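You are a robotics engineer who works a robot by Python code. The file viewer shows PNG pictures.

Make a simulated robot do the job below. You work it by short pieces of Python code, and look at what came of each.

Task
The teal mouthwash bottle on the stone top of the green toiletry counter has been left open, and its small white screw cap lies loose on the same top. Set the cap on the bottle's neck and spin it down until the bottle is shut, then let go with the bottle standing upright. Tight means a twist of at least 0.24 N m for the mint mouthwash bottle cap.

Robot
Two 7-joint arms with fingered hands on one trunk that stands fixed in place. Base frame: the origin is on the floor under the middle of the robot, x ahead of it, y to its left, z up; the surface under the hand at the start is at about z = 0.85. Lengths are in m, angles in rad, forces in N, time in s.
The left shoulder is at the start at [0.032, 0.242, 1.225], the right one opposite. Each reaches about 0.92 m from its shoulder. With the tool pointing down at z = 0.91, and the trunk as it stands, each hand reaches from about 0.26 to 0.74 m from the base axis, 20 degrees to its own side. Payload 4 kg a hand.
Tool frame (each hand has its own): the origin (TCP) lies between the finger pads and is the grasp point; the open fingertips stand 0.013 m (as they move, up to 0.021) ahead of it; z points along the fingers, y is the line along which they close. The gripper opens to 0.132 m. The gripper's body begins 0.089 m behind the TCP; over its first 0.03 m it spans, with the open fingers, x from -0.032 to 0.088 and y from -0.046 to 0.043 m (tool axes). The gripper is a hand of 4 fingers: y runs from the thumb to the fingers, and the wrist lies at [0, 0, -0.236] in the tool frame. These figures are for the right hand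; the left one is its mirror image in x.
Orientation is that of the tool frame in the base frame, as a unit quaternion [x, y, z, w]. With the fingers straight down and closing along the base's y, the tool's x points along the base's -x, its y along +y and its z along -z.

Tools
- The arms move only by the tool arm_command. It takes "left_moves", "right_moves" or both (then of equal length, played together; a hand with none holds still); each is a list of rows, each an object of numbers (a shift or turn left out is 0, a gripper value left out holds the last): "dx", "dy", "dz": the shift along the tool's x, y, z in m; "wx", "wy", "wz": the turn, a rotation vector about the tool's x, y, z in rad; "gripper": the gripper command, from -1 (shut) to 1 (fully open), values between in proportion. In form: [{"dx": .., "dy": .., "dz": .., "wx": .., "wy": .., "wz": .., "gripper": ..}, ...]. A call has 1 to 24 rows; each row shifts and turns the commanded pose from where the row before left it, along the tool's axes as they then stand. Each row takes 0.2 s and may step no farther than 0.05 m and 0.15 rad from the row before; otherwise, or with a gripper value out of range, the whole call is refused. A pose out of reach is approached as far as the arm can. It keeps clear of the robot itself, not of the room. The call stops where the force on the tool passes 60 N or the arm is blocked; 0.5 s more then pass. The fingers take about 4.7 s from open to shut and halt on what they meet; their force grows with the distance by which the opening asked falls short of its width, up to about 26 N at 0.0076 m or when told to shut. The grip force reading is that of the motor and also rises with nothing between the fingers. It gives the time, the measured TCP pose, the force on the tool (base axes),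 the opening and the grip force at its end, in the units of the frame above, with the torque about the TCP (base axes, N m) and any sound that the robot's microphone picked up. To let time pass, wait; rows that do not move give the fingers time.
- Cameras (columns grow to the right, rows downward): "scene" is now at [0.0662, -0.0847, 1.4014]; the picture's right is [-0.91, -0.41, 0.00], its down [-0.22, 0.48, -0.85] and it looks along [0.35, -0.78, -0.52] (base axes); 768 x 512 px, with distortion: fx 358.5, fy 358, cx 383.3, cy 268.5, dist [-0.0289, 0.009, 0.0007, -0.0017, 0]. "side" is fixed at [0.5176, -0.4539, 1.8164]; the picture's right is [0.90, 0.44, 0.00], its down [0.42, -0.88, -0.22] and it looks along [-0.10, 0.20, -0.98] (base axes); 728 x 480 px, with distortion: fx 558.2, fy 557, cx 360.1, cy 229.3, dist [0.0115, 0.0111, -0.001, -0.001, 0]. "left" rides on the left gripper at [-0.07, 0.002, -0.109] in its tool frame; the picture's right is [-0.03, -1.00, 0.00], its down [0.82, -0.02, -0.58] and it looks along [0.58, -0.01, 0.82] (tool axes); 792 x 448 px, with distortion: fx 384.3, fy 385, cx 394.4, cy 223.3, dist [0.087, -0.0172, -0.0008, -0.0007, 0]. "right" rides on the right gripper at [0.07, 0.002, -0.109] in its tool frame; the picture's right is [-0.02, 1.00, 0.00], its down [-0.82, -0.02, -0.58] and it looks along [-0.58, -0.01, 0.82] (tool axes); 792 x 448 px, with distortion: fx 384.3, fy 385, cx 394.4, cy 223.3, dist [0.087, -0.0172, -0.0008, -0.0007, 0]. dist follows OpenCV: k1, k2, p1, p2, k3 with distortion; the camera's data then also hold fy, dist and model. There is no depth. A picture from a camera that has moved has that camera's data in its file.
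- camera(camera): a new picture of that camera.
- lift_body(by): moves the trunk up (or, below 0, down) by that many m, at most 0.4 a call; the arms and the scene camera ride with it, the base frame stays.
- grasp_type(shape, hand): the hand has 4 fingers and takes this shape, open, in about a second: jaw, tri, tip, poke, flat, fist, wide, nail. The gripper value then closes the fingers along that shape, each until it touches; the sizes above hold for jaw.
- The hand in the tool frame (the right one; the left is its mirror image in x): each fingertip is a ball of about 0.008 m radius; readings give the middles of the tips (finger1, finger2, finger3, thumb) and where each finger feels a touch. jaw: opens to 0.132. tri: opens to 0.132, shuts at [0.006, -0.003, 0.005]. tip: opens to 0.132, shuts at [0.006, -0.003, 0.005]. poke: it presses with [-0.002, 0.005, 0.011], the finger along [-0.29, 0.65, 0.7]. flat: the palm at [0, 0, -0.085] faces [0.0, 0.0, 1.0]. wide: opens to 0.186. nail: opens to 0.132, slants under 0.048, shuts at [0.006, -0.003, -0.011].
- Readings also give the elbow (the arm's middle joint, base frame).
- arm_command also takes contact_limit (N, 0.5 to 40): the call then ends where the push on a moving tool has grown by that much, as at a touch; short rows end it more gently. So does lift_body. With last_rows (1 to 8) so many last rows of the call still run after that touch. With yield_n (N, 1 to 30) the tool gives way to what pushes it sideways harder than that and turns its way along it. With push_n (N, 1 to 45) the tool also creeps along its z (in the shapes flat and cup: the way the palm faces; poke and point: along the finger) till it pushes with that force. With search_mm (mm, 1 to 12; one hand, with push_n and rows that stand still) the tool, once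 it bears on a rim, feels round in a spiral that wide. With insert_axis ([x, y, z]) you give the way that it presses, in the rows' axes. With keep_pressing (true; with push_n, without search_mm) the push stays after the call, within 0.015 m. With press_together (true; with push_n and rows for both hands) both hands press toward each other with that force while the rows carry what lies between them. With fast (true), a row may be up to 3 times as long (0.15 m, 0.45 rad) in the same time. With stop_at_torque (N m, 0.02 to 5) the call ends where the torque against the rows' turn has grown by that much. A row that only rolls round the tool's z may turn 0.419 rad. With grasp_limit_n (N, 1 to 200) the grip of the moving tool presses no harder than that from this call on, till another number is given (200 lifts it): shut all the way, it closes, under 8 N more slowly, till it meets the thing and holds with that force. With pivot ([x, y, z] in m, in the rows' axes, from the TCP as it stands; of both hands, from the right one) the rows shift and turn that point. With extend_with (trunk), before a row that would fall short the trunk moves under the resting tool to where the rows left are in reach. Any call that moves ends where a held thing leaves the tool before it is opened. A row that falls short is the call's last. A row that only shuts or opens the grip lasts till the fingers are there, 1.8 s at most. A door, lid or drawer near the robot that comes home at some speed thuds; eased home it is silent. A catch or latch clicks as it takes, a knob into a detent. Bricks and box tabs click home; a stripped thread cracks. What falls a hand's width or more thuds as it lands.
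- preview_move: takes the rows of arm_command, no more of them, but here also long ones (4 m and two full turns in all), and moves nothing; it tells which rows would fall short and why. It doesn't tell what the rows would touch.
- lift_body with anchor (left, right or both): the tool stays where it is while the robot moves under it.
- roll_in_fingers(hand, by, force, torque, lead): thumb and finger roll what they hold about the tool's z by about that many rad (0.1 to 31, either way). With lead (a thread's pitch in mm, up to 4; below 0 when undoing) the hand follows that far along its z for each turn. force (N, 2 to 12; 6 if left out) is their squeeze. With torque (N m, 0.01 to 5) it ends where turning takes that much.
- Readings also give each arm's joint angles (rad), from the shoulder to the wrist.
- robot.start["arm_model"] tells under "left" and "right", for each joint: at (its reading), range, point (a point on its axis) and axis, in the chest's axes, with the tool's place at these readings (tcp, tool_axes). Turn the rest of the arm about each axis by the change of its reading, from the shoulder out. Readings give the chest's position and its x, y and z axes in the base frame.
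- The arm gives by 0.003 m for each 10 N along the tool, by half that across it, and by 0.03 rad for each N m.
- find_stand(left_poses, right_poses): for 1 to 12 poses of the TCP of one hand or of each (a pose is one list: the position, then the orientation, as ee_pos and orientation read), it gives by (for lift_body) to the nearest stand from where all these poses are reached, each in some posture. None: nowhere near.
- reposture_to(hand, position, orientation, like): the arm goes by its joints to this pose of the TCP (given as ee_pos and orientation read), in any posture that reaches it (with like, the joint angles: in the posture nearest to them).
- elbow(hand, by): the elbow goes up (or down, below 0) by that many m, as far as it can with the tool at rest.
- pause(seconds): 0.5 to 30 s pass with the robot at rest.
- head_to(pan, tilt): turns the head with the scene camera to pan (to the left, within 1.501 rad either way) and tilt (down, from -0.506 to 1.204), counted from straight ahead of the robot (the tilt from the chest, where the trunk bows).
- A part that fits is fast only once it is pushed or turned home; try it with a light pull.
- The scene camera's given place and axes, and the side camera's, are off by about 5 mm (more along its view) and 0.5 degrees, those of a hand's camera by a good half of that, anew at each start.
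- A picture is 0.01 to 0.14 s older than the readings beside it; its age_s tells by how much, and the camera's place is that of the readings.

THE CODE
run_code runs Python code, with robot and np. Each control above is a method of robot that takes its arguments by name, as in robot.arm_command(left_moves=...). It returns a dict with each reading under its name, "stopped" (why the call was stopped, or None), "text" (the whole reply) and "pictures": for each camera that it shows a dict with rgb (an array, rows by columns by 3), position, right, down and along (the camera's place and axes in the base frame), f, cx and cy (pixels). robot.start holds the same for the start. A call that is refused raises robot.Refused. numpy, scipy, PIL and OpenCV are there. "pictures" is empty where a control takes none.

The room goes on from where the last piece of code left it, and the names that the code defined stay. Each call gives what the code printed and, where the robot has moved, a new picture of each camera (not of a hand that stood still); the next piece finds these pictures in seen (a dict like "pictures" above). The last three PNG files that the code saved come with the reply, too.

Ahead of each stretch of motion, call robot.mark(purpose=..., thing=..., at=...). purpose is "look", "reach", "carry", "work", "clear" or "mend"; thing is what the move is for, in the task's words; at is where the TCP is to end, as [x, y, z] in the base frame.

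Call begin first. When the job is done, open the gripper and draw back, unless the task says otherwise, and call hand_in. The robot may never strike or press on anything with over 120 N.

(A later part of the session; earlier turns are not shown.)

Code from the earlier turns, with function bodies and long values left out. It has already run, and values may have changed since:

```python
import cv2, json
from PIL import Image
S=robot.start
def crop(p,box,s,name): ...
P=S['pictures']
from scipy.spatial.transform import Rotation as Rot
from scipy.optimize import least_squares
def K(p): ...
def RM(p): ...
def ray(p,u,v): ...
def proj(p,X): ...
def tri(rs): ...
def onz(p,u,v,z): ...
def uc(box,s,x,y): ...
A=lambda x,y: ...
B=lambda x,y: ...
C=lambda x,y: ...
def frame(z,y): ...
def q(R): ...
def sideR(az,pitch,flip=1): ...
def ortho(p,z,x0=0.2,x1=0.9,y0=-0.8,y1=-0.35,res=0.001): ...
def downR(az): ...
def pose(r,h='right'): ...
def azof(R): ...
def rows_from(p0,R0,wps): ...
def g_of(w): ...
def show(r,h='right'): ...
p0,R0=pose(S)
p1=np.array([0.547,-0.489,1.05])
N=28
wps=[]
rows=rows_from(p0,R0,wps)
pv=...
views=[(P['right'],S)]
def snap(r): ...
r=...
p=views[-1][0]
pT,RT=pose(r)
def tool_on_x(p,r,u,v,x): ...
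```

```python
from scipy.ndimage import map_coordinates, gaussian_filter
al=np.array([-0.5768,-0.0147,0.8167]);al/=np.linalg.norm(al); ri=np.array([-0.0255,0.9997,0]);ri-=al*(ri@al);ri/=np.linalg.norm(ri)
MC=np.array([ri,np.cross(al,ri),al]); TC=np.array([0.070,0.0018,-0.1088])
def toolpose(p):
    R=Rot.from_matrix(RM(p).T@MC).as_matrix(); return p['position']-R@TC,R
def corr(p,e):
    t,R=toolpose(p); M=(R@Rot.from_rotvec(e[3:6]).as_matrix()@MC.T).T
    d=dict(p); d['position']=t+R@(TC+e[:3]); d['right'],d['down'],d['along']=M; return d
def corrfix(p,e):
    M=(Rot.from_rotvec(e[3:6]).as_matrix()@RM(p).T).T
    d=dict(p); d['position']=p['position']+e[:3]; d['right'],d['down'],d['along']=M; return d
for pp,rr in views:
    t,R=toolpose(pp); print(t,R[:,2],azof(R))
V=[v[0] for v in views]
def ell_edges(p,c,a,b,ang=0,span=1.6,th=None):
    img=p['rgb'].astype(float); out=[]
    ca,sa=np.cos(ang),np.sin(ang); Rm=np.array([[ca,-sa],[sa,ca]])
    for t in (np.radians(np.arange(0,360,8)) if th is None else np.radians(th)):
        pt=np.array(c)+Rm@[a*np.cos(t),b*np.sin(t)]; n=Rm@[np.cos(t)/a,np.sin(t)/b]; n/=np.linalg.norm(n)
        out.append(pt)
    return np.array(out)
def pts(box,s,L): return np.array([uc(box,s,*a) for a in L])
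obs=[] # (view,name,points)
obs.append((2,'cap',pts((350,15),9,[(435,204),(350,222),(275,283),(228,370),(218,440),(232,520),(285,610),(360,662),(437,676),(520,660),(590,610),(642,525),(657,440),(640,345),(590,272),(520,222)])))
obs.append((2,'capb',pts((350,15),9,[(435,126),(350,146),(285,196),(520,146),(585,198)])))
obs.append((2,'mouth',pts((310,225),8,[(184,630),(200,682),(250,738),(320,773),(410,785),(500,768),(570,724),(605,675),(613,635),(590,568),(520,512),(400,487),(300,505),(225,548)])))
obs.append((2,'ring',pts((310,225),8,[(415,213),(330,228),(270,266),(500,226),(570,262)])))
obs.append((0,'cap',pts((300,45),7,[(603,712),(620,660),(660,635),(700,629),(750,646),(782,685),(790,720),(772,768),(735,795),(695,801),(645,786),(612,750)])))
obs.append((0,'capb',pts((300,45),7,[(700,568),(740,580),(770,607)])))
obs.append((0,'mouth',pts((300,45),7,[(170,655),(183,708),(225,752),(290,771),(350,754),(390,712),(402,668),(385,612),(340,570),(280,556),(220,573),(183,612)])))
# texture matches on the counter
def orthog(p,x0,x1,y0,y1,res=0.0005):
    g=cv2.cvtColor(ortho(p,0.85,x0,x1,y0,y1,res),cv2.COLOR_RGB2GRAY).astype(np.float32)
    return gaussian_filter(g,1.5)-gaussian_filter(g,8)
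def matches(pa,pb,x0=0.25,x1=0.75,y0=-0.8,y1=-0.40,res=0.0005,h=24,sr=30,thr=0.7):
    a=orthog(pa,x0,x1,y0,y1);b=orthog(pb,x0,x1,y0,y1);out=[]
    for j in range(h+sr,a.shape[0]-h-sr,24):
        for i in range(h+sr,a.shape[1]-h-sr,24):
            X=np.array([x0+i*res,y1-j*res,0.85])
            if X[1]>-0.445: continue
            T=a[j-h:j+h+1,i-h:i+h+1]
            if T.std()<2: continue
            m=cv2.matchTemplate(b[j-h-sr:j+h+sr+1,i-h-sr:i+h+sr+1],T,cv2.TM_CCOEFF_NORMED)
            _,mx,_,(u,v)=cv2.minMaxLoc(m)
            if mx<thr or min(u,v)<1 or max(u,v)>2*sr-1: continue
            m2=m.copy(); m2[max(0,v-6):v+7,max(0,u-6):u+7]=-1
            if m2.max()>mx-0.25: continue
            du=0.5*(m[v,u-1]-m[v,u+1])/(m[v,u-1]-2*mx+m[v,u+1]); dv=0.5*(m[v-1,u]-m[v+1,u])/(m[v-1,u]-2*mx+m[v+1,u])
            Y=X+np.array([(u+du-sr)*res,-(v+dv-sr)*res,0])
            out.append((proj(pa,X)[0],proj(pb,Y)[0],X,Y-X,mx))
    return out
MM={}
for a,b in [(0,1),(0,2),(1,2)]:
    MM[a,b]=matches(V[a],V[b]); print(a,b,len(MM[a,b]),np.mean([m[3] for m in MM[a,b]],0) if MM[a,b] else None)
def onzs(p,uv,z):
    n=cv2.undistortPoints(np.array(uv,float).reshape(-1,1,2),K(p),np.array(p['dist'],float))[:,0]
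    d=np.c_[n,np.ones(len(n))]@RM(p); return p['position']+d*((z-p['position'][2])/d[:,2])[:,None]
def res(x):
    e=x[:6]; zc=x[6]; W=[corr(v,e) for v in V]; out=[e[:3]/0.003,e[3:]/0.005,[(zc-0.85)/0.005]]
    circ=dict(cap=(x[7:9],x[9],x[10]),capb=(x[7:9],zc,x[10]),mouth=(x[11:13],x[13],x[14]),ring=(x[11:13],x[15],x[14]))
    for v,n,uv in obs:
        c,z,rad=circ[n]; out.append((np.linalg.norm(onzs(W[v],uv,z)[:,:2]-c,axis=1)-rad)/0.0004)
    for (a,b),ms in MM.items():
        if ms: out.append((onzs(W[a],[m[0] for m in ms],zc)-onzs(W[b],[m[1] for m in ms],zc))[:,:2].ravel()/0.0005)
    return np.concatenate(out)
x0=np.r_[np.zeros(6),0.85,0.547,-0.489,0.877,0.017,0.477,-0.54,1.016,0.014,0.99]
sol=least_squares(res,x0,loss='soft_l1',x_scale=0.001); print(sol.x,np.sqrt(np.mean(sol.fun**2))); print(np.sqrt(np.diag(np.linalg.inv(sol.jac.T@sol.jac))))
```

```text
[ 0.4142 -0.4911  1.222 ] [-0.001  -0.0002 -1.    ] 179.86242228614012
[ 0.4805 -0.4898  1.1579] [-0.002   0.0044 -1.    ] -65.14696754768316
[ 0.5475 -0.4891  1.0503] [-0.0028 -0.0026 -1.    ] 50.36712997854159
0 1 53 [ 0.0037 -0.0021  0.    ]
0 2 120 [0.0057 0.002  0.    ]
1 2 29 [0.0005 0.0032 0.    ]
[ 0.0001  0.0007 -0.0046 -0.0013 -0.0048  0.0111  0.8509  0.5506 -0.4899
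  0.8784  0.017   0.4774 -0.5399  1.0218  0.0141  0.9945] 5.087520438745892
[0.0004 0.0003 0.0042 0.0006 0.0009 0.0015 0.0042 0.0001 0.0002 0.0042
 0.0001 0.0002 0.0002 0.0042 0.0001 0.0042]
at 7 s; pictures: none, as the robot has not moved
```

```python
def report(x):
    e=x[:6]; zc=x[6]; W=[corr(v,e) for v in V]
    circ=dict(cap=(x[7:9],x[9],x[10]),capb=(x[7:9],zc,x[10]),mouth=(x[11:13],x[13],x[14]),ring=(x[11:13],x[15],x[14]))
    for v,n,uv in obs:
        c,z,rad=circ[n]; print(v,n,np.round(1000*(np.linalg.norm(onzs(W[v],uv,z)[:,:2]-c,axis=1)-rad),1))
    for (a,b),ms in list(MM.items()):
        if not ms: continue
        d=(onzs(W[a],[m[0] for m in ms],zc)-onzs(W[b],[m[1] for m in ms],zc))[:,:2]*1000
        n=np.linalg.norm(d-np.median(d,0),axis=1); print(a,b,np.median(d,0),np.percentile(n,[50,80,90,100]))
        MM[a,b]=[m for m,k in zip(ms,n) if k<1.5]
report(sol.x)
sol=least_squares(res,sol.x,loss='soft_l1',x_scale=0.001); print(sol.x,np.sqrt(np.mean(sol.fun**2))); report(sol.x)
# fingertip overlay
def overlay(p,polys,box,s,name):
    im=np.array(Image.fromarray(p['rgb']).crop(box).resize(((box[2]-box[0])*s,(box[3]-box[1])*s),Image.BICUBIC))
    im=(255*(im/255.)**0.7).astype(np.uint8)
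    for uv,col in polys:
        for u,v in uv: cv2.circle(im,(int(round((u-box[0]+.5)*s-.5)),int(round((v-box[1]+.5)*s-.5))),1,col,-1)
    Image.fromarray(im).save(name)
def sphere(p,c,rad,n=50):
    d=c-p['position'];L=np.linalg.norm(d);d/=L;a=np.cross(d,[0,0,1.]);a/=np.linalg.norm(a);b=np.cross(d,a);t=np.linspace(0,2*np.pi,n)[:,None]
    return proj(p,c+rad/np.sqrt(1-(rad/L)**2)*(a*np.cos(t)+b*np.sin(t)))
t,R=toolpose(V[2]); tips=np.array([[.018,.031,.005],[-.018,.031,.005],[-.018,-.031,.005],[.018,-.031,.005]])
overlay(V[2],[(sphere(V[2],t+R@c,0.008),(255,0,0)) for c in tips]+[(sphere(corr(V[2],sol.x[:6]),t+R@c,0.008),(255,255,0)) for c in tips],(240,100,560,300),4,'a.png')
```

```text
2 cap [-0.2 -0.  -0.1 -0.  -0.  -0.1 -0.1  0.  -0.1  0.1  0.1  0.  -0.   0.
 -0.2 -0.2]
2 capb [0.4 0.4 0.4 0.3 0.3]
2 mouth [ 0.1 -0.1  0.1  0.3  0.2 -0.  -0.2 -0.1  0.1  0.4  0.4  0.1 -0.3 -0.2]
2 ring [-0.1  0.   0.  -0.   0.2]
0 cap [ 0.1  0.7  0.  -0.2 -0.5 -0.4  0.   0.2  0.  -0.4 -0.4 -0.2]
0 capb [0.3 0.1 0. ]
0 mouth [-0.1  0.1  0.1 -0.2 -0.6 -0.3  0.2  0.4  0.3 -0.1 -0.5 -0.4]
0 1 [ 0.0732 -0.4462] [ 0.126   0.2592  2.8893 21.5885]
0 2 [-0.321   0.1163] [ 0.4009  0.7043  0.7663 17.1559]
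1 2 [0.1702 0.0996] [0.0733 0.113  0.1287 0.194 ]
[-0.0002  0.0008 -0.0045 -0.0013 -0.0039  0.0126  0.8504  0.5506 -0.49
  0.8779  0.017   0.4773 -0.5399  1.0217  0.0141  0.9943] 0.6586598162949849
2 cap [-0.2 -0.  -0.1 -0.  -0.  -0.1 -0.1  0.  -0.   0.1  0.1  0.   0.   0.
 -0.2 -0.2]
2 capb [0.4 0.4 0.4 0.3 0.3]
2 mouth [ 0.1 -0.1  0.1  0.3  0.2 -0.  -0.2 -0.1  0.1  0.4  0.4  0.  -0.3 -0.2]
2 ring [-0.1  0.   0.  -0.   0.2]
0 cap [ 0.1  0.7  0.  -0.2 -0.4 -0.4  0.   0.2  0.  -0.4 -0.4 -0.2]
0 capb [0.3 0.1 0. ]
0 mouth [-0.1  0.1  0.1 -0.2 -0.6 -0.3  0.2  0.4  0.3 -0.1 -0.5 -0.4]
0 1 [ 0.1138 -0.415 ] [0.1322 0.2063 0.2833 0.4436]
0 2 [-0.3098  0.152 ] [0.3136 0.7142 0.7848 0.935 ]
1 2 [0.1777 0.0768] [0.0766 0.1211 0.1323 0.2104]
at 7 s; pictures: a.png
```

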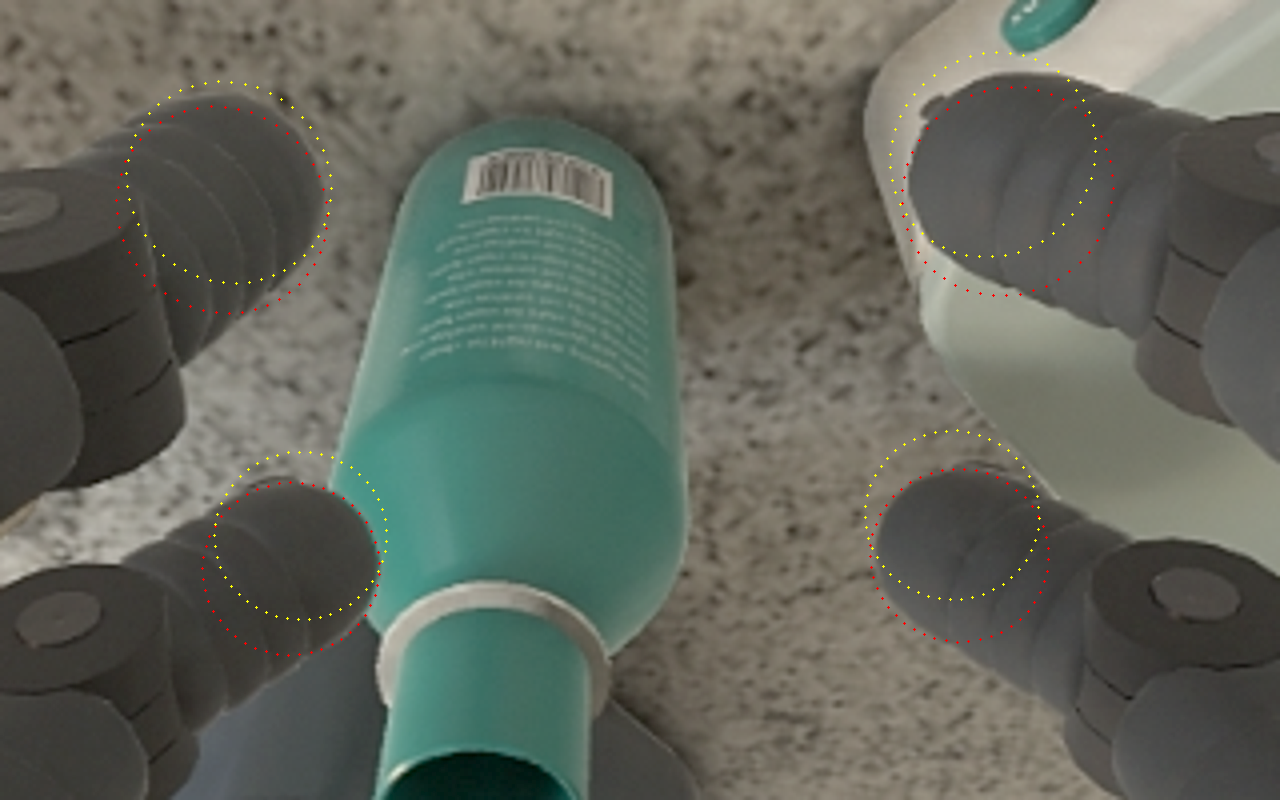

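```python
tipobs=[(tips[3],pts((240,100),4,[(210,97),(270,105),(310,145),(323,195),(310,250)])),(tips[0],pts((240,100),4,[(1020,72),(960,88),(920,130),(908,180),(922,232)])),
(tips[2],pts((240,100),4,[(300,484),(345,495),(372,530),(378,565),(365,608)])),(tips[1],pts((240,100),4,[(950,472),(905,488),(880,520),(876,555),(892,592)]))]
def res2(x):
    W=corr(V[2],x[:6]); t,R=toolpose(V[2]); o=[]
    for c,uv in tipobs:
        for u,v in uv:
            a,d=ray(W,u,v); o.append((np.linalg.norm(np.cross(t+R@c-a,d))-0.008)/0.0004)
    return np.r_[res(x),o]
sol=least_squares(res2,sol.x,loss='soft_l1',x_scale=0.001); print(sol.x,np.sqrt(np.mean(sol.fun**2)))
zc=sol.x[6]; capxy=sol.x[7:9]
t,R=toolpose(V[2]); goal=np.r_[capxy,zc+0.0225]; print(goal)
assert 0.866<goal[2]<0.875
N=10; wps=[]
for i in range(1,N+1):
    u=i/N; s=u*u*(3-2*u); k=min(1,i/4)
    wps.append((np.r_[t[:2]+(goal[:2]-t[:2])*k,t[2]+(goal[2]-t[2])*s],downR(50+13*k)))
robot.mark(purpose='reach',thing='small white screw cap',at=[float(a) for a in goal])
r=robot.arm_command(right_moves=rows_from(t,R,wps)); show(r); p=snap(r); t,R=toolpose(p); print(t,R[:,2],azof(R))
```

```text
[-0.0006  0.0005  0.0007 -0.0022 -0.0033  0.0129  0.8454  0.5505 -0.49
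  0.873   0.017   0.4772 -0.5398  1.0166  0.0141  0.9893] 0.6956331410498
[ 0.5505 -0.49    0.8679]
stopped: None
clock: 9.5
right_ee_pos: [0.5496, -0.4898, 0.8697]
right_orientation: [0.855, 0.518, 0.002, -0.001]
right_force: [-0.1, -0.3, 0.2]
right_wrist_torque: [0.03, -0.04, 0.04]
right_width: 0.046
right_grasp_force: 0.1
right_shape: jaw
right_fingertips: [[0.0176, 0.0307, 0.0055], [-0.0185, 0.0315, 0.0047], [-0.0191, -0.0318, 0.005], [0.0176, -0.0313, 0.0052]]
right_joint angles: [-1.152, 2.321, 0.475, 1.267, -0.972, 0.922, -2.566]
right_elbow: [0.2763, -0.4914, 1.2903]
right joints allow a turn about the tool's z of: [5.76, -0.349]
chest position: [0.0129, 0.0005, 1.223]
[ 0.551  -0.4908  0.8688] [ 0.0034  0.004  -1.    ] 62.56791273801973
at 10 s; pictures: scene, right, side
```

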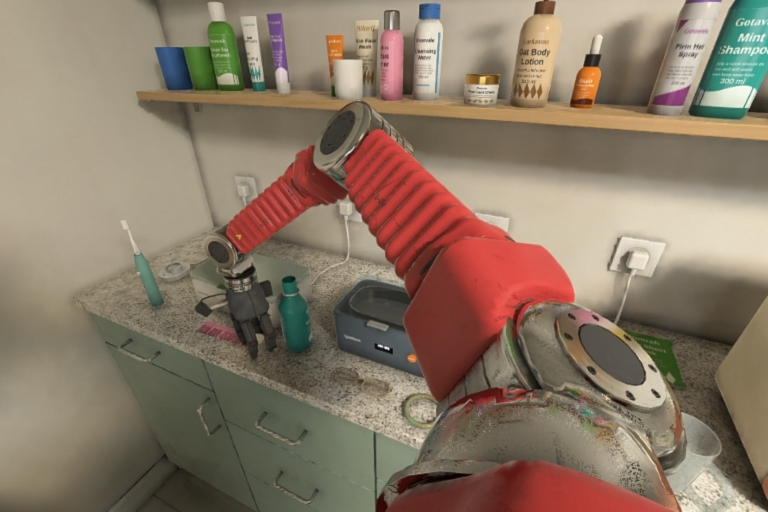

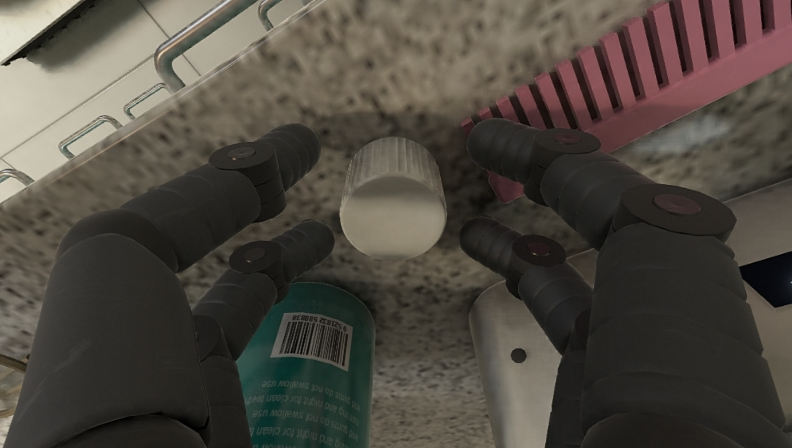

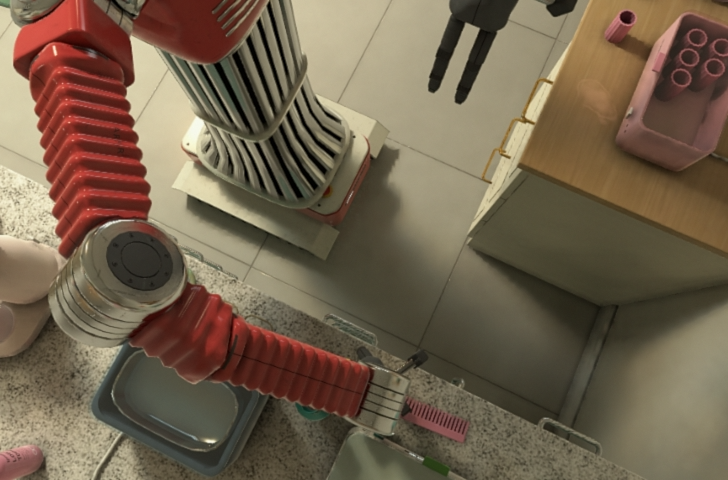

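```python
E=sol.x[:6].copy()
def circle(c,rad,R=np.eye(3),n=72):
    a=np.linspace(0,2*np.pi,n); return np.array(c)+rad*np.c_[np.cos(a),np.sin(a),0*a]@R.T
W=corr(p,E)
overlay(p,[(proj(W,circle(np.r_[capxy,sol.x[9]],0.017)),(255,0,0)),(proj(W,circle(np.r_[capxy,zc],0.0172)),(255,255,0))],(320,120,470,275),6,'a.png')
print(R.T@(np.r_[capxy,sol.x[9]]-t))
```

```text
[ 0.0004 -0.0008 -0.0042]
at 10 s; pictures: a.png
```

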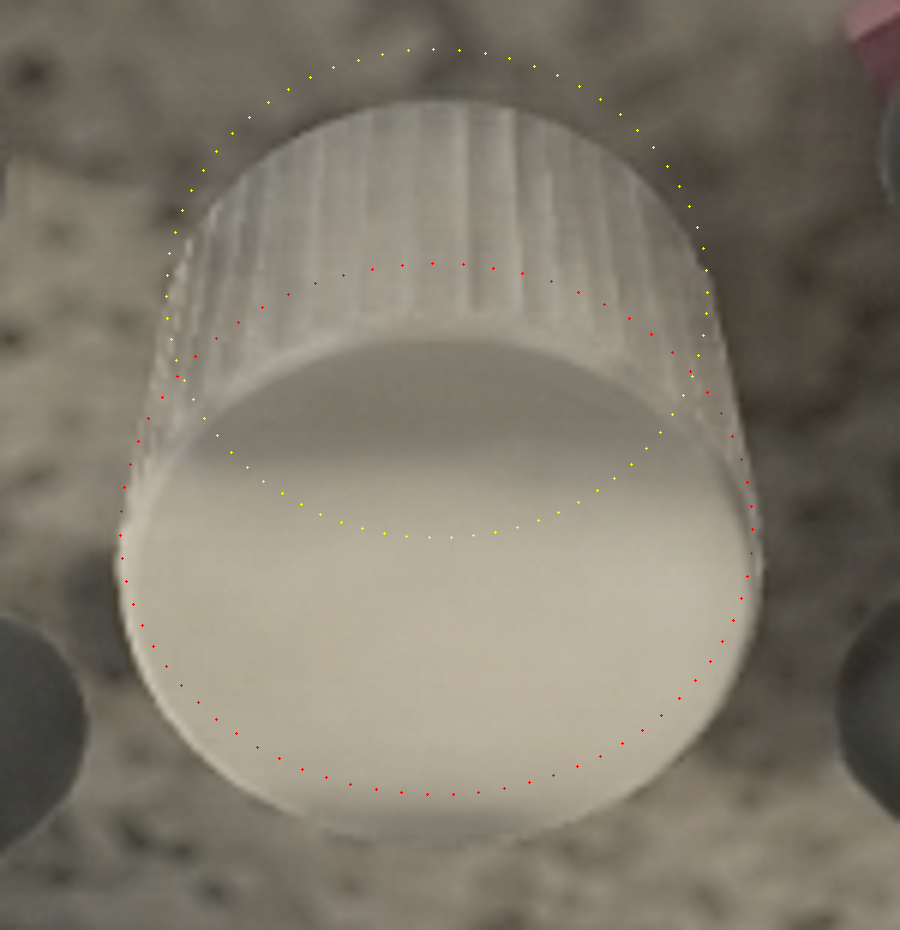

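```python
V=[v[0] for v in views]
print(np.abs(seen['right']['rgb'].astype(int)-p['rgb']).mean(),seen['right']['position'],p['position'])
obs.append((3,'cap',pts((320,120),6,[(116,565),(130,640),(178,728),(250,790),(340,830),(440,843),(540,829),(630,788),(700,728),(750,640),(763,565),(440,320),(330,338),(550,338)])))
obs.append((3,'capb',pts((320,120),6,[(437,99),(350,113),(275,148),(210,208),(520,108),(600,143),(665,203)])))
for a in (0,1,2):
    MM[a,3]=matches(corr(V[a],E),corr(V[3],E),thr=0.6); ms=MM[a,3]
    if ms:
        d=np.array([m[3] for m in ms]); n=np.linalg.norm(d-np.median(d,0),axis=1); MM[a,3]=[m for m,k in zip(ms,n) if k<0.004]; print(a,len(ms),len(MM[a,3]),np.median(d,0))
def cams(x): return [corrfix(corr(v,x[:6]),x[17+6*i:23+6*i]) for i,v in enumerate(V)]
def res3(x,verbose=False):
    e=x[:6]; zc=x[6]; W=cams(x); out=[e[:3]/0.003,e[3:]/0.005,[(zc-0.85)/0.005],(x[17:].reshape(-1,6)/np.array([.0007]*3+[.003]*3)).ravel()]
    circ=dict(cap=(x[7:9],x[9],x[10]),capb=(x[7:9],zc,x[16]),mouth=(x[11:13],x[13],x[14]),ring=(x[11:13],x[15],x[14]))
    for v,n,uv in obs:
        c,z,rad=circ[n]; out.append((np.linalg.norm(onzs(W[v],uv,z)[:,:2]-c,axis=1)-rad)/0.0003)
        if verbose: print(v,n,np.round(out[-1]*0.3,1))
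    for (a,b),ms in MM.items():
        if ms:
            out.append((onzs(W[a],[m[0] for m in ms],zc)-onzs(W[b],[m[1] for m in ms],zc))[:,:2].ravel()/0.0004)
            if verbose: print(a,b,np.round(np.median(np.abs(out[-1]))*0.4,2))
    Wc=corr(V[2],e); t,R=toolpose(V[2]); o=[]
    for c,uv in tipobs:
        for u,v in uv:
            a,d=ray(Wc,u,v); o.append((np.linalg.norm(np.cross(t+R@c-a,d))-0.008)/0.0006)
    if verbose: print('tips',np.round(np.array(o)*0.6,1))
    return np.concatenate(out+[o])
s3=least_squares(res3,np.r_[sol.x,0.017,np.zeros(6*len(V))],loss='soft_l1',x_scale=0.001); print(s3.x[:17]); print(s3.x[17:].reshape(-1,6)); res3(s3.x,True)
print(np.sqrt(np.diag(np.linalg.inv(s3.jac.T@s3.jac)))[:17])
def to_tool(Wfull,Wcorr,praw,X):
    c=RM(Wfull)@(X-Wfull['position']); Xb=Wcorr['position']+RM(Wcorr).T@c; t,R=toolpose(praw); return R.T@(Xb-t)
E=s3.x[:6]
print('cap top in tool',to_tool(cams(s3.x)[3],corr(V[3],E),V[3],s3.x[7:10]),'bottom',to_tool(cams(s3.x)[3],corr(V[3],E),V[3],np.r_[s3.x[7:9],s3.x[6]]))
```

```text
8.608164983164983 [ 0.5845 -0.4299  0.978 ] [ 0.5845 -0.4299  0.978 ]
0 52 41 [ 0.002  -0.0006  0.    ]
1 7 5 [-0.0001 -0.      0.    ]
2 54 39 [-0.0012 -0.002   0.    ]
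[-0.0011 -0.0004  0.0016 -0.0021 -0.004   0.0025  0.8493  0.5499 -0.4904
  0.8763  0.0167  0.478  -0.54    1.0182  0.014   0.9913  0.0169]
[[ 0.0003 -0.0002 -0.     -0.0026 -0.0005  0.0004]
 [-0.     -0.0003 -0.0002 -0.0023  0.0002 -0.0001]
 [-0.0002 -0.0001  0.0003 -0.0024  0.0012 -0.0012]
 [-0.      0.0008  0.     -0.0002 -0.0006 -0.0007]]
2 cap [-0.2 -0.  -0.1  0.   0.1 -0.   0.1  0.2  0.1  0.3  0.2  0.1  0.1  0.1
 -0.2 -0.2]
2 capb [0.1 0.1 0.1 0.1 0. ]
2 mouth [ 0.1 -0.   0.1  0.2  0.1 -0.1 -0.4 -0.2 -0.   0.3  0.4  0.1 -0.3 -0.2]
2 ring [-0.1  0.   0.  -0.1  0.1]
0 cap [-0.1  0.5 -0.1 -0.2 -0.2 -0.   0.5  0.7  0.5 -0.  -0.3 -0.3]
0 capb [0.1 0.  0.1]
0 mouth [ 0.1  0.3  0.3 -0.1 -0.5 -0.4  0.1  0.3  0.3 -0.2 -0.4 -0.3]
3 cap [ 0.3 -0.  -0.1 -0.2 -0.1 -0.1 -0.1 -0.2 -0.1  0.1  0.4  0.  -0.1 -0.1]
3 capb [-0.2 -0.2 -0.2 -0.1 -0.1  0.   0. ]
0 1 0.02
0 2 0.04
1 2 0.02
0 3 0.07
1 3 0.12
2 3 0.05
tips [-0.1  0.5  0.3 -0.1 -0.3  0.   0.3  0.3  0.1 -0.1 -0.5  0.  -0.  -0.1
 -0.2 -0.8 -0.2  0.1  0.1 -0.3]
[0.0005 0.0004 0.0007 0.0018 0.0018 0.0041 0.001  0.0005 0.0007 0.001
 0.0001 0.0005 0.0006 0.0008 0.0001 0.0009 0.0001]
cap top in tool [-0.0009 -0.0008 -0.0074] bottom [-0.001  -0.0009  0.0195]
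at 10 s; pictures: none, as the robot has not moved
```

```python
r=robot.arm_command(right_moves=[{'gripper':-1}],grasp_limit_n=15); show(r); p=snap(r); t,R=toolpose(p); print(t,R[:,2],azof(R))
crop(p,(300,100,490,295),5,'a.png')
```

```text
stopped: None
clock: 11.8
right_ee_pos: [0.5495, -0.4896, 0.8696]
right_orientation: [0.855, 0.518, 0.002, -0.001]
right_force: [-0.4, 0.2, 0.7]
right_mean force: [-0.03, 0.04, -0.04]
right_wrist_torque: [-0.01, 0.03, -0.01]
right_width: 0.0111
right_grasp_force: 14.8
right_shape: jaw
right_fingertips: [[0.0179, 0.0113, 0.0039], [-0.0182, 0.0122, 0.0045], [-0.0174, -0.0122, 0.0041], [0.0195, -0.008, 0.0039]]
right_touch: [[0.0137, 0.009, 0.004], [-0.0143, 0.0098, 0.0042], [-0.0144, -0.0092, 0.0036], [0.0153, -0.0065, 0.0043]]
right_joint angles: [-1.152, 2.32, 0.476, 1.267, -0.974, 0.922, -2.564]
right_elbow: [0.2763, -0.4914, 1.2903]
right joints allow a turn about the tool's z of: [5.76, -0.349]
chest position: [0.0129, 0.0007, 1.223]
[ 0.5509 -0.4905  0.8688] [ 0.0034  0.0041 -1.    ] 62.566305963448976
at 12 s; pictures: scene, right, side, a.png
```

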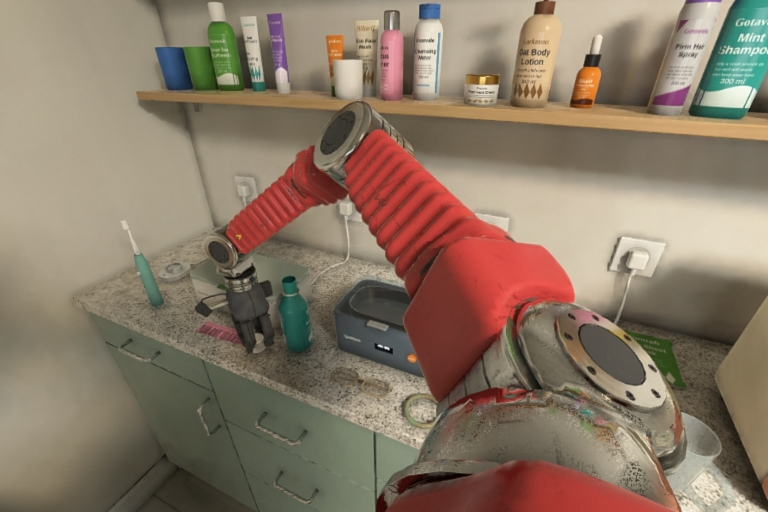

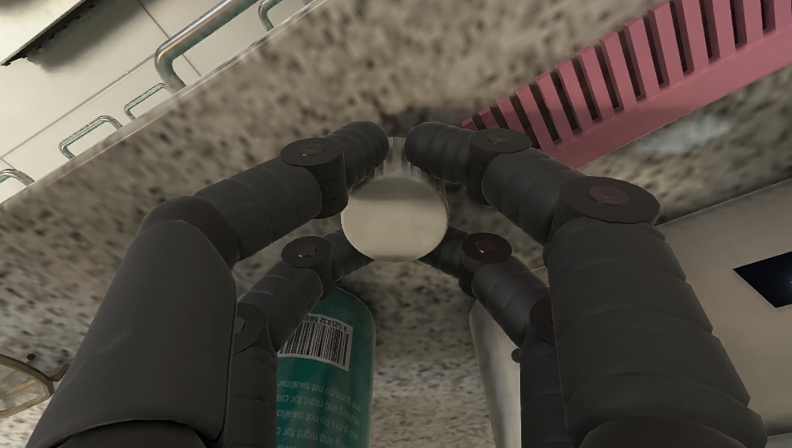

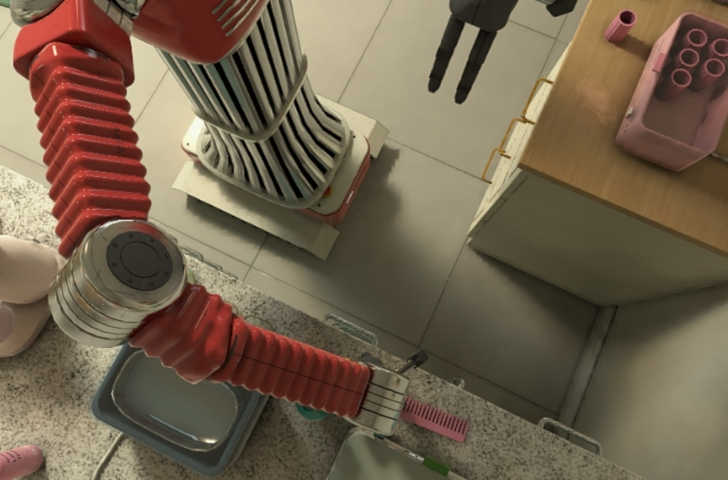

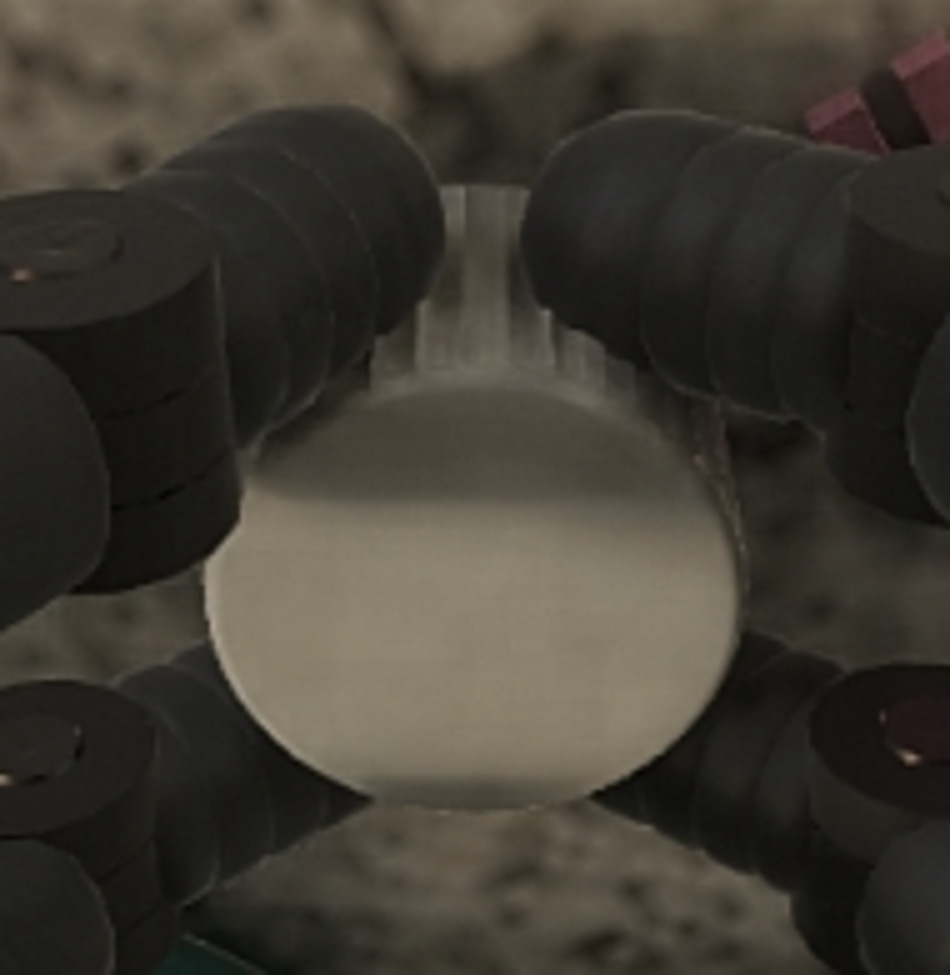

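```python
mouth=s3.x[11:14].copy(); Rg=downR(63)
captool=np.array([-0.0013,-0.0004,0])
goal=mouth-Rg@captool; goal[2]=1.066
ctrl=np.array([t,t+[0.002,0.003,0.12],t+[0.004,0.003,0.225],goal+[0.012,0.008,0.025],goal])
def bez(c,u):
    c=np.array(c)
    while len(c)>1: c=c[:-1]*(1-u)+c[1:]*u
    return c[0]
N=14; wps=[]
for i in range(1,N+1):
    u=i/N; s=0.25*u+0.75*u*u*(3-2*u); wps.append((bez(ctrl,s),Rg))
print(np.array([w[0] for w in wps]))
robot.mark(purpose='carry',thing='small white screw cap',at=[float(goal[0]),float(goal[1]),1.022])
r=robot.arm_command(right_moves=rows_from(t,R,wps)); show(r); p=snap(r); t,R=toolpose(p); print(t,R[:,2],azof(R),goal)
crop(p,(310,30,480,280),4,'a.png')
```

```text
[[ 0.5511 -0.4902  0.8826]
 [ 0.5514 -0.4898  0.9052]
 [ 0.5514 -0.4896  0.9342]
 [ 0.5503 -0.4902  0.9666]
 [ 0.5473 -0.4922  0.9989]
 [ 0.5418 -0.496   1.0279]
 [ 0.5334 -0.5018  1.0511]
 [ 0.5228 -0.5091  1.0671]
 [ 0.5112 -0.5171  1.0758]
 [ 0.5    -0.5247  1.0783]
 [ 0.4908 -0.531   1.0766]
 [ 0.4843 -0.5354  1.0728]
 [ 0.4806 -0.5379  1.0688]
 [ 0.479  -0.539   1.066 ]]
stopped: None
clock: 15.0
right_ee_pos: [0.4786, -0.5374, 1.0657]
right_orientation: [0.853, 0.522, -0.001, -0.001]
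right_force: [-0.3, 0.2, 0.6]
right_wrist_torque: [0.01, -0.03, 0.0]
right_width: 0.0106
right_grasp_force: 15.0
right_shape: jaw
right_fingertips: [[0.0179, 0.0113, 0.0039], [-0.0182, 0.0122, 0.0045], [-0.0174, -0.0122, 0.0041], [0.0195, -0.008, 0.0039]]
right_touch: [[0.0144, 0.0089, 0.0049], [-0.0139, 0.0099, 0.0041], [-0.0144, -0.0101, 0.0041], [0.0147, -0.0073, 0.0038]]
right_joint angles: [-0.508, 2.112, 0.309, 1.496, -1.079, 1.325, -2.576]
right_elbow: [0.1576, -0.5441, 1.3707]
right joints allow a turn about the tool's z of: [5.934, -0.349]
chest position: [0.0127, 0.0007, 1.223]
[ 0.4789 -0.5387  1.0649] [-0.0052  0.0011 -1.    ] 63.0994150472151 [ 0.479 -0.539  1.066]
at 15 s; pictures: scene, right, side, a.png
```

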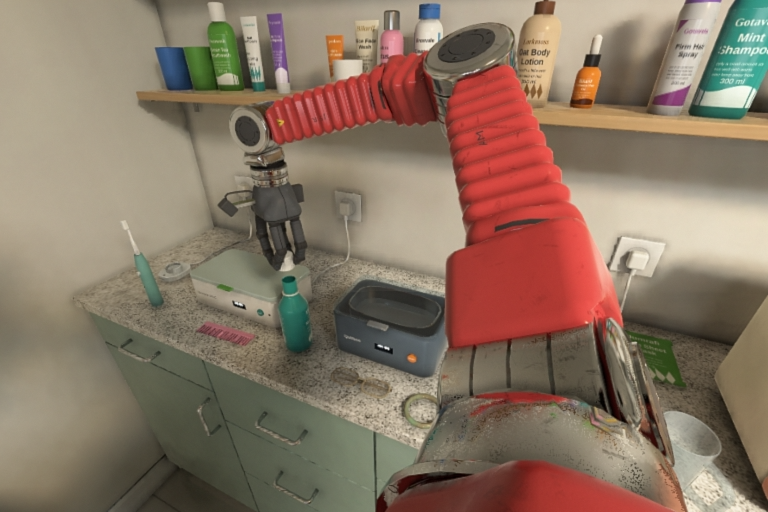

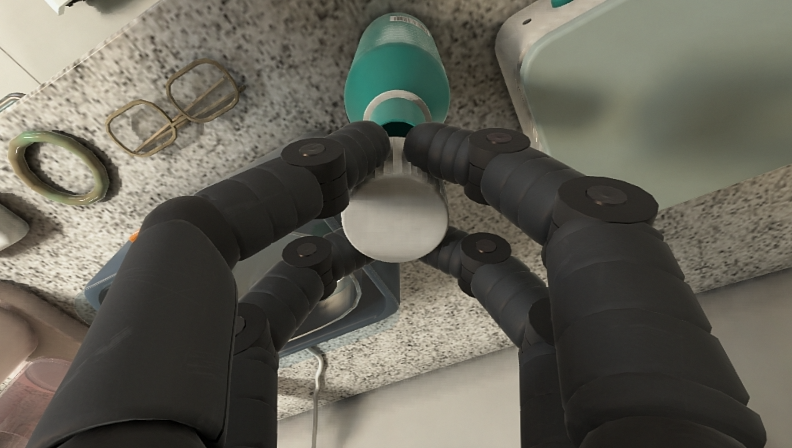

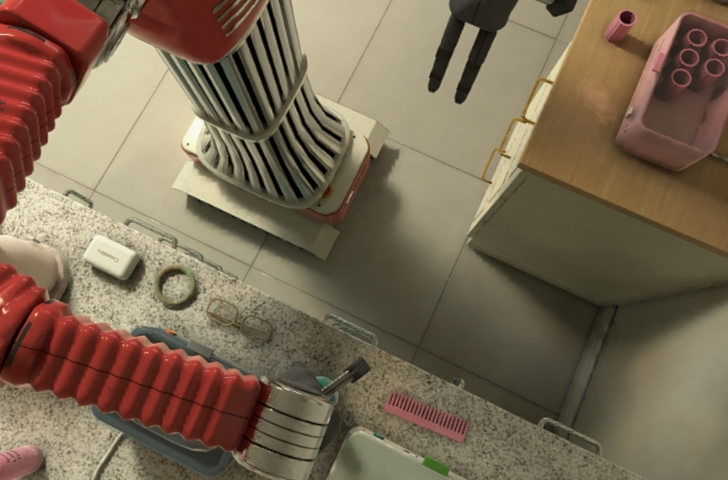

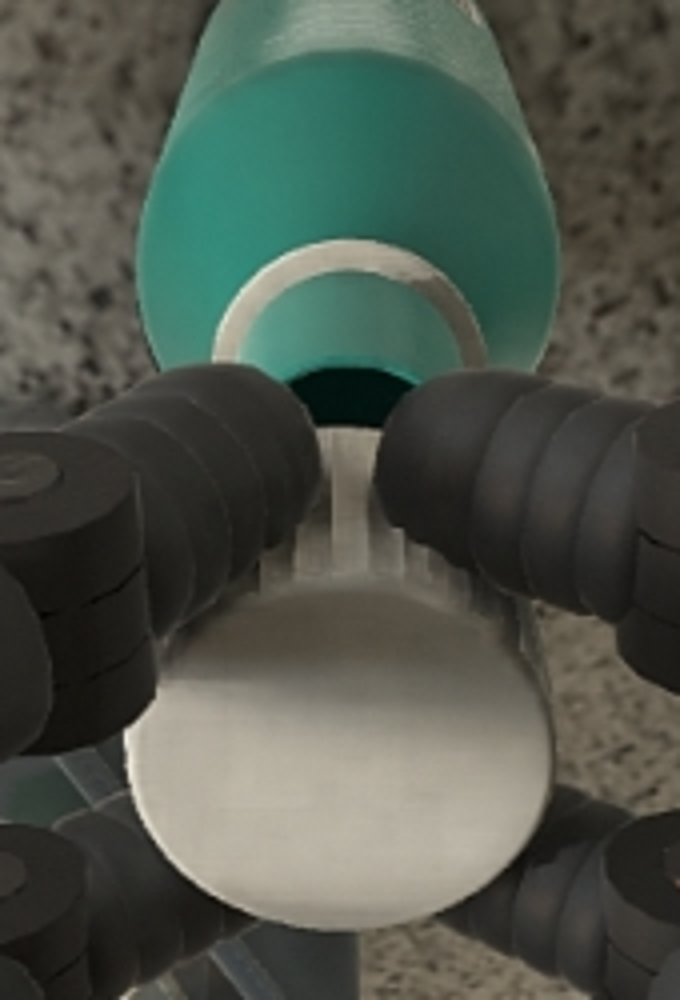

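```python
Vall=[v[0] for v in views]
V=Vall[:4]+[p]
obs.append((4,'ring',pts((310,30),4,[(350,269),(300,281),(262,312),(241,355),(400,281),(438,312),(459,358)])))
for a in (0,1,2,3):
    MM[a,4]=matches(corr(V[a],E),corr(V[4],E),thr=0.65); ms=MM[a,4]
    if ms:
        d=np.array([m[3] for m in ms]); n=np.linalg.norm(d-np.median(d,0),axis=1); MM[a,4]=[m for m,k in zip(ms,n) if k<0.002]; print(a,len(ms),len(MM[a,4]),np.median(d,0))
s4=least_squares(res3,np.r_[s3.x,np.zeros(6)],loss='soft_l1',x_scale=0.001); print(s4.x[:17]); print(s4.x[17:].reshape(-1,6)); res3(s4.x,True)
E=s4.x[:6]; Wf=cams(s4.x); Wc=corr(p,E)
mt=to_tool(Wf[4],Wc,p,s4.x[11:14]); rt=to_tool(Wf[4],Wc,p,np.r_[s4.x[11:13],s4.x[15]])
ct=to_tool(Wf[3],corr(V[3],E),V[3],s4.x[7:10]); cb=to_tool(Wf[3],corr(V[3],E),V[3],np.r_[s4.x[7:9],s4.x[6]])
print('mouth',mt,'ring',rt,'cap before grip',ct,cb)
top=pts((310,30),4,[(125,745),(135,800),(170,860),(230,905),(290,926),(340,931),(400,924),(460,900),(510,860),(543,805),(553,750)])
def topres(c):
    o=[]
    for u,v in top:
        a,d=ray(Wc,u,v); a=R.T@(a-t); d=R.T@d; X=a+d*(c[2]-a[2])/d[2]; o.append((np.linalg.norm(X[:2]-c[:2])-s4.x[10])/0.0002)
    return np.r_[o,(c[2]-ct[2])/0.0007]
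c2=least_squares(topres,ct,x_scale=0.001).x; print('cap top now',c2)
overlay(p,[(proj(Wc,circle(t+R@c2,s4.x[10],R)),(255,0,0)),(proj(Wc,circle(t+R@(c2+[0,0,0.027]),s4.x[16],R)),(255,255,0)),(proj(Wc,circle(t+R@mt,0.014,R)),(255,0,255)),(proj(Wc,circle(t+R@rt,0.014,R)),(0,0,255))],(325,80,465,270),6,'a.png')
crop(seen['scene'],(250,225,330,320),10,'b.png')
```

```text
0 39 30 [ 0.0015 -0.0018  0.    ]
1 71 67 [ 0.0007 -0.0019  0.    ]
2 36 26 [-0.0004 -0.0015  0.    ]
3 23 16 [0.0003 0.     0.    ]
[-0.0009 -0.0005  0.0015 -0.0023 -0.0048  0.0021  0.8495  0.55   -0.4903
  0.8764  0.0167  0.4781 -0.5402  1.0182  0.0139  0.9912  0.0169]
[[ 0.0004 -0.0006 -0.0001 -0.0021 -0.0002  0.001 ]
 [-0.     -0.0003 -0.0003 -0.0024 -0.0004  0.0007]
 [-0.0001 -0.0003  0.0003 -0.0012  0.0012 -0.001 ]
 [ 0.      0.0007  0.      0.0005 -0.0005 -0.0004]
 [-0.0002  0.0009  0.0001 -0.0017  0.0003 -0.0025]]
2 cap [-0.2 -0.  -0.1  0.   0.  -0.   0.1  0.2  0.1  0.3  0.2  0.1  0.1  0.1
 -0.2 -0.2]
2 capb [0.1 0.1 0.1 0.1 0. ]
2 mouth [ 0.1 -0.   0.1  0.3  0.2 -0.1 -0.3 -0.1  0.   0.3  0.4  0.1 -0.2 -0.1]
2 ring [-0.1  0.1  0.1 -0.   0.2]
0 cap [-0.1  0.5 -0.1 -0.2 -0.2 -0.   0.5  0.7  0.5 -0.  -0.3 -0.3]
0 capb [0.1 0.  0.1]
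0 mouth [ 0.1  0.3  0.3 -0.  -0.4 -0.3  0.2  0.4  0.3 -0.1 -0.4 -0.4]
3 cap [ 0.3 -0.  -0.1 -0.2 -0.1 -0.1 -0.1 -0.2 -0.1  0.1  0.4  0.  -0.1 -0.1]
3 capb [-0.2 -0.2 -0.2 -0.1 -0.1 -0.  -0. ]
4 ring [ 0.  -0.1 -0.2 -0.4 -0.  -0.1 -0.3]
0 1 0.03
0 2 0.04
1 2 0.02
0 3 0.08
1 3 0.13
2 3 0.04
0 4 0.06
1 4 0.06
2 4 0.07
3 4 0.05
tips [-0.1  0.5  0.3 -0.1 -0.4  0.1  0.3  0.3  0.1 -0.1 -0.5  0.  -0.1 -0.2
 -0.2 -0.8 -0.2  0.1  0.1 -0.3]
mouth [-0.0021  0.0009  0.047 ] ring [-0.002   0.0011  0.0739] cap before grip [-0.0007 -0.0008 -0.0076] [-0.0009 -0.0009  0.0193]
cap top now [-0.0012 -0.0003 -0.0082]
at 15 s; pictures: a.png, b.png
```

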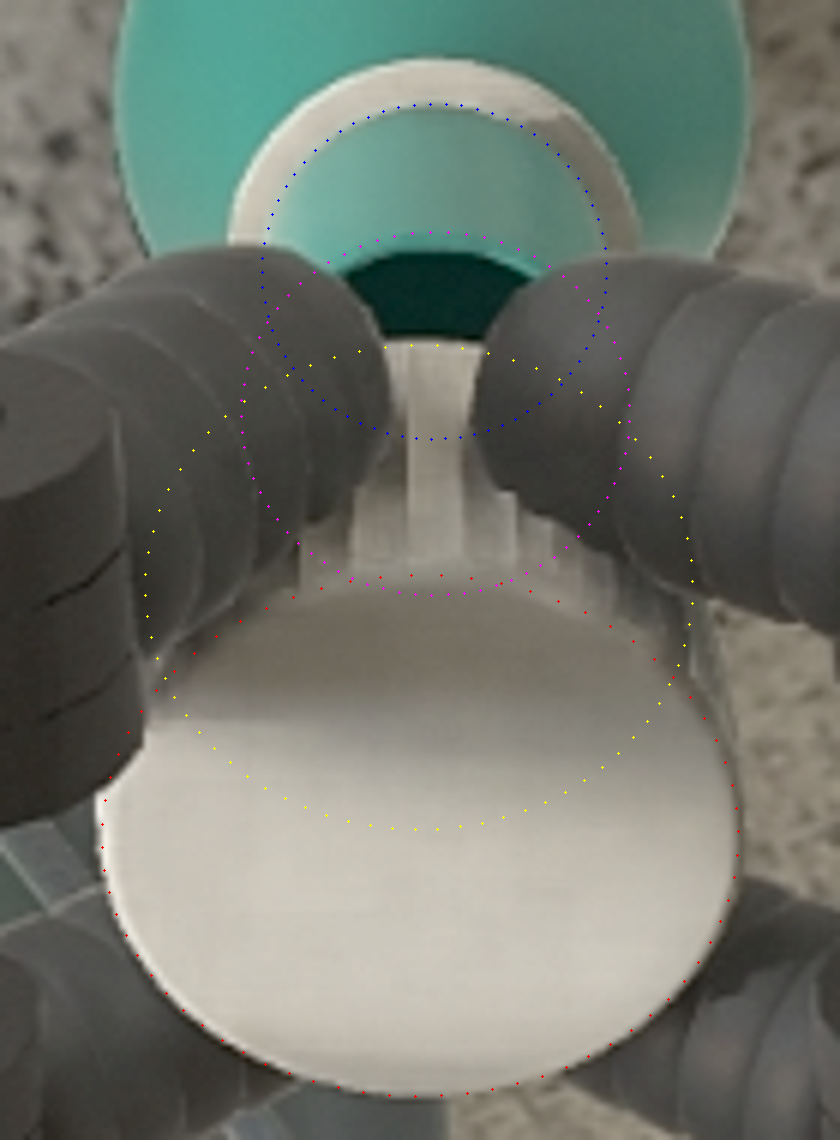

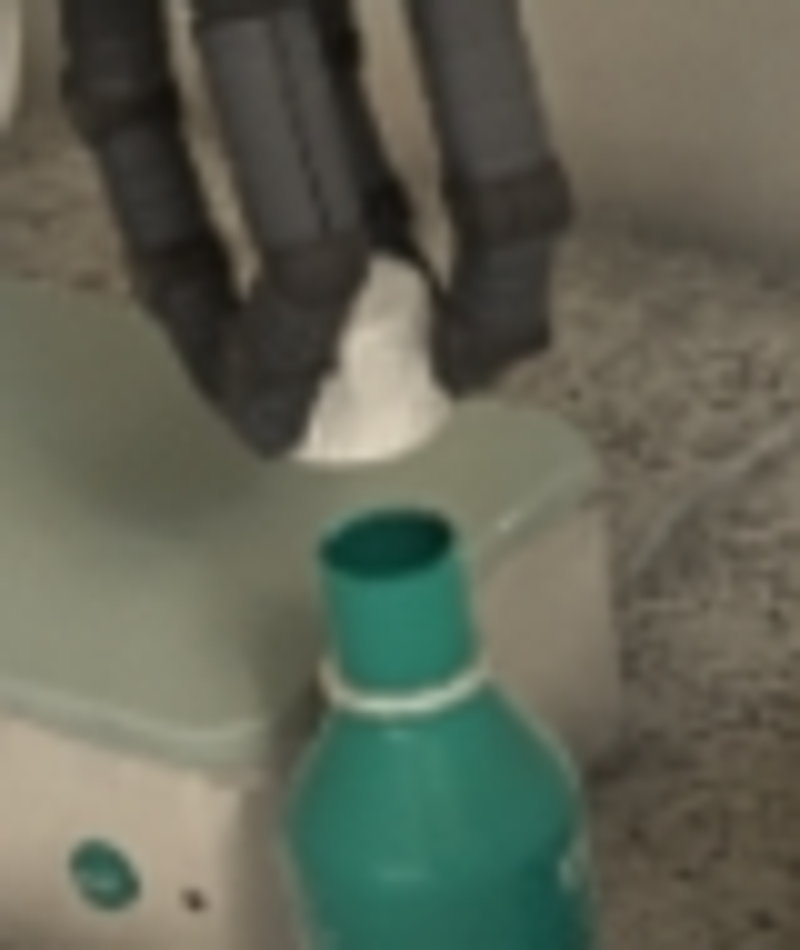

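```python
r=robot.arm_command(right_moves=[dict(dx=-0.0007,dy=0.0008,dz=0.010),dict(dx=-0.0004,dy=0.0004,dz=0.009),dict(dz=0.005)]); show(r); p=snap(r); t,R=toolpose(p); print(t,R[:,2],azof(R))
def relocalize(p,refs):
    # pose of this picture from the counter's texture
    W0=corr(p,E); data=[]
    for Wr in refs:
        ms=matches(Wr,W0,thr=0.65)
        if len(ms)<4: continue
        d=np.array([m[3] for m in ms]); n=np.linalg.norm(d-np.median(d,0),axis=1); ms=[m for m,k in zip(ms,n) if k<0.0015]
        if ms: data.append((onzs(Wr,[m[0] for m in ms],s4.x[6]),np.array([m[1] for m in ms])))
    def f(e):
        W=corrfix(W0,e); return np.concatenate([e/np.array([.0007]*3+[.003]*3)]+[(onzs(W,uv,s4.x[6])-X)[:,:2].ravel()/0.0002 for X,uv in data])
    s=least_squares(f,np.zeros(6),loss='soft_l1',x_scale=0.001); print('reloc',s.x,sum(len(d[0]) for d in data)); return corrfix(W0,s.x)
Wn=relocalize(p,Wf); Wc=corr(p,E)
mt=to_tool(Wn,Wc,p,s4.x[11:14]); rt=to_tool(Wn,Wc,p,np.r_[s4.x[11:13],s4.x[15]]); print(mt,rt)
overlay(p,[(proj(Wc,circle(t+R@c2,s4.x[10],R)),(255,0,0)),(proj(Wc,circle(t+R@(c2+[0,0,0.027]),s4.x[16],R)),(255,255,0)),(proj(Wc,circle(t+R@rt,0.014,R)),(0,0,255))],(325,80,465,270),6,'a.png')
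```

```text
stopped: None
clock: 15.9
right_ee_pos: [0.4782, -0.5381, 1.0421]
right_orientation: [0.853, 0.522, -0.002, -0.001]
right_force: [0.3, -0.4, 0.4]
right_wrist_torque: [-0.01, -0.02, 0.01]
right_width: 0.0106
right_grasp_force: 15.2
right_shape: jaw
right_fingertips: [[0.0179, 0.0113, 0.0039], [-0.0182, 0.0122, 0.0045], [-0.0174, -0.0122, 0.0041], [0.0195, -0.008, 0.0039]]
right_touch: [[0.014, 0.0089, 0.0052], [-0.0138, 0.0099, 0.0048], [-0.0139, -0.0092, 0.0045], [0.0151, -0.0069, 0.0038]]
right_joint angles: [-0.552, 2.101, 0.305, 1.501, -1.093, 1.278, -2.574]
right_elbow: [0.1626, -0.541, 1.3651]
right joints allow a turn about the tool's z of: [5.934, -0.349]
chest position: [0.0127, 0.0007, 1.223]
[ 0.4784 -0.5401  1.0411] [-0.0053 -0.0008 -1.    ] 62.99327442435465
reloc [ 0.0007  0.0001  0.0001 -0.0005  0.0012 -0.0004] 277
[-0.0004 -0.0006  0.0232] [-0.0003 -0.0005  0.0502]
at 16 s; pictures: scene, right, side, a.png
```

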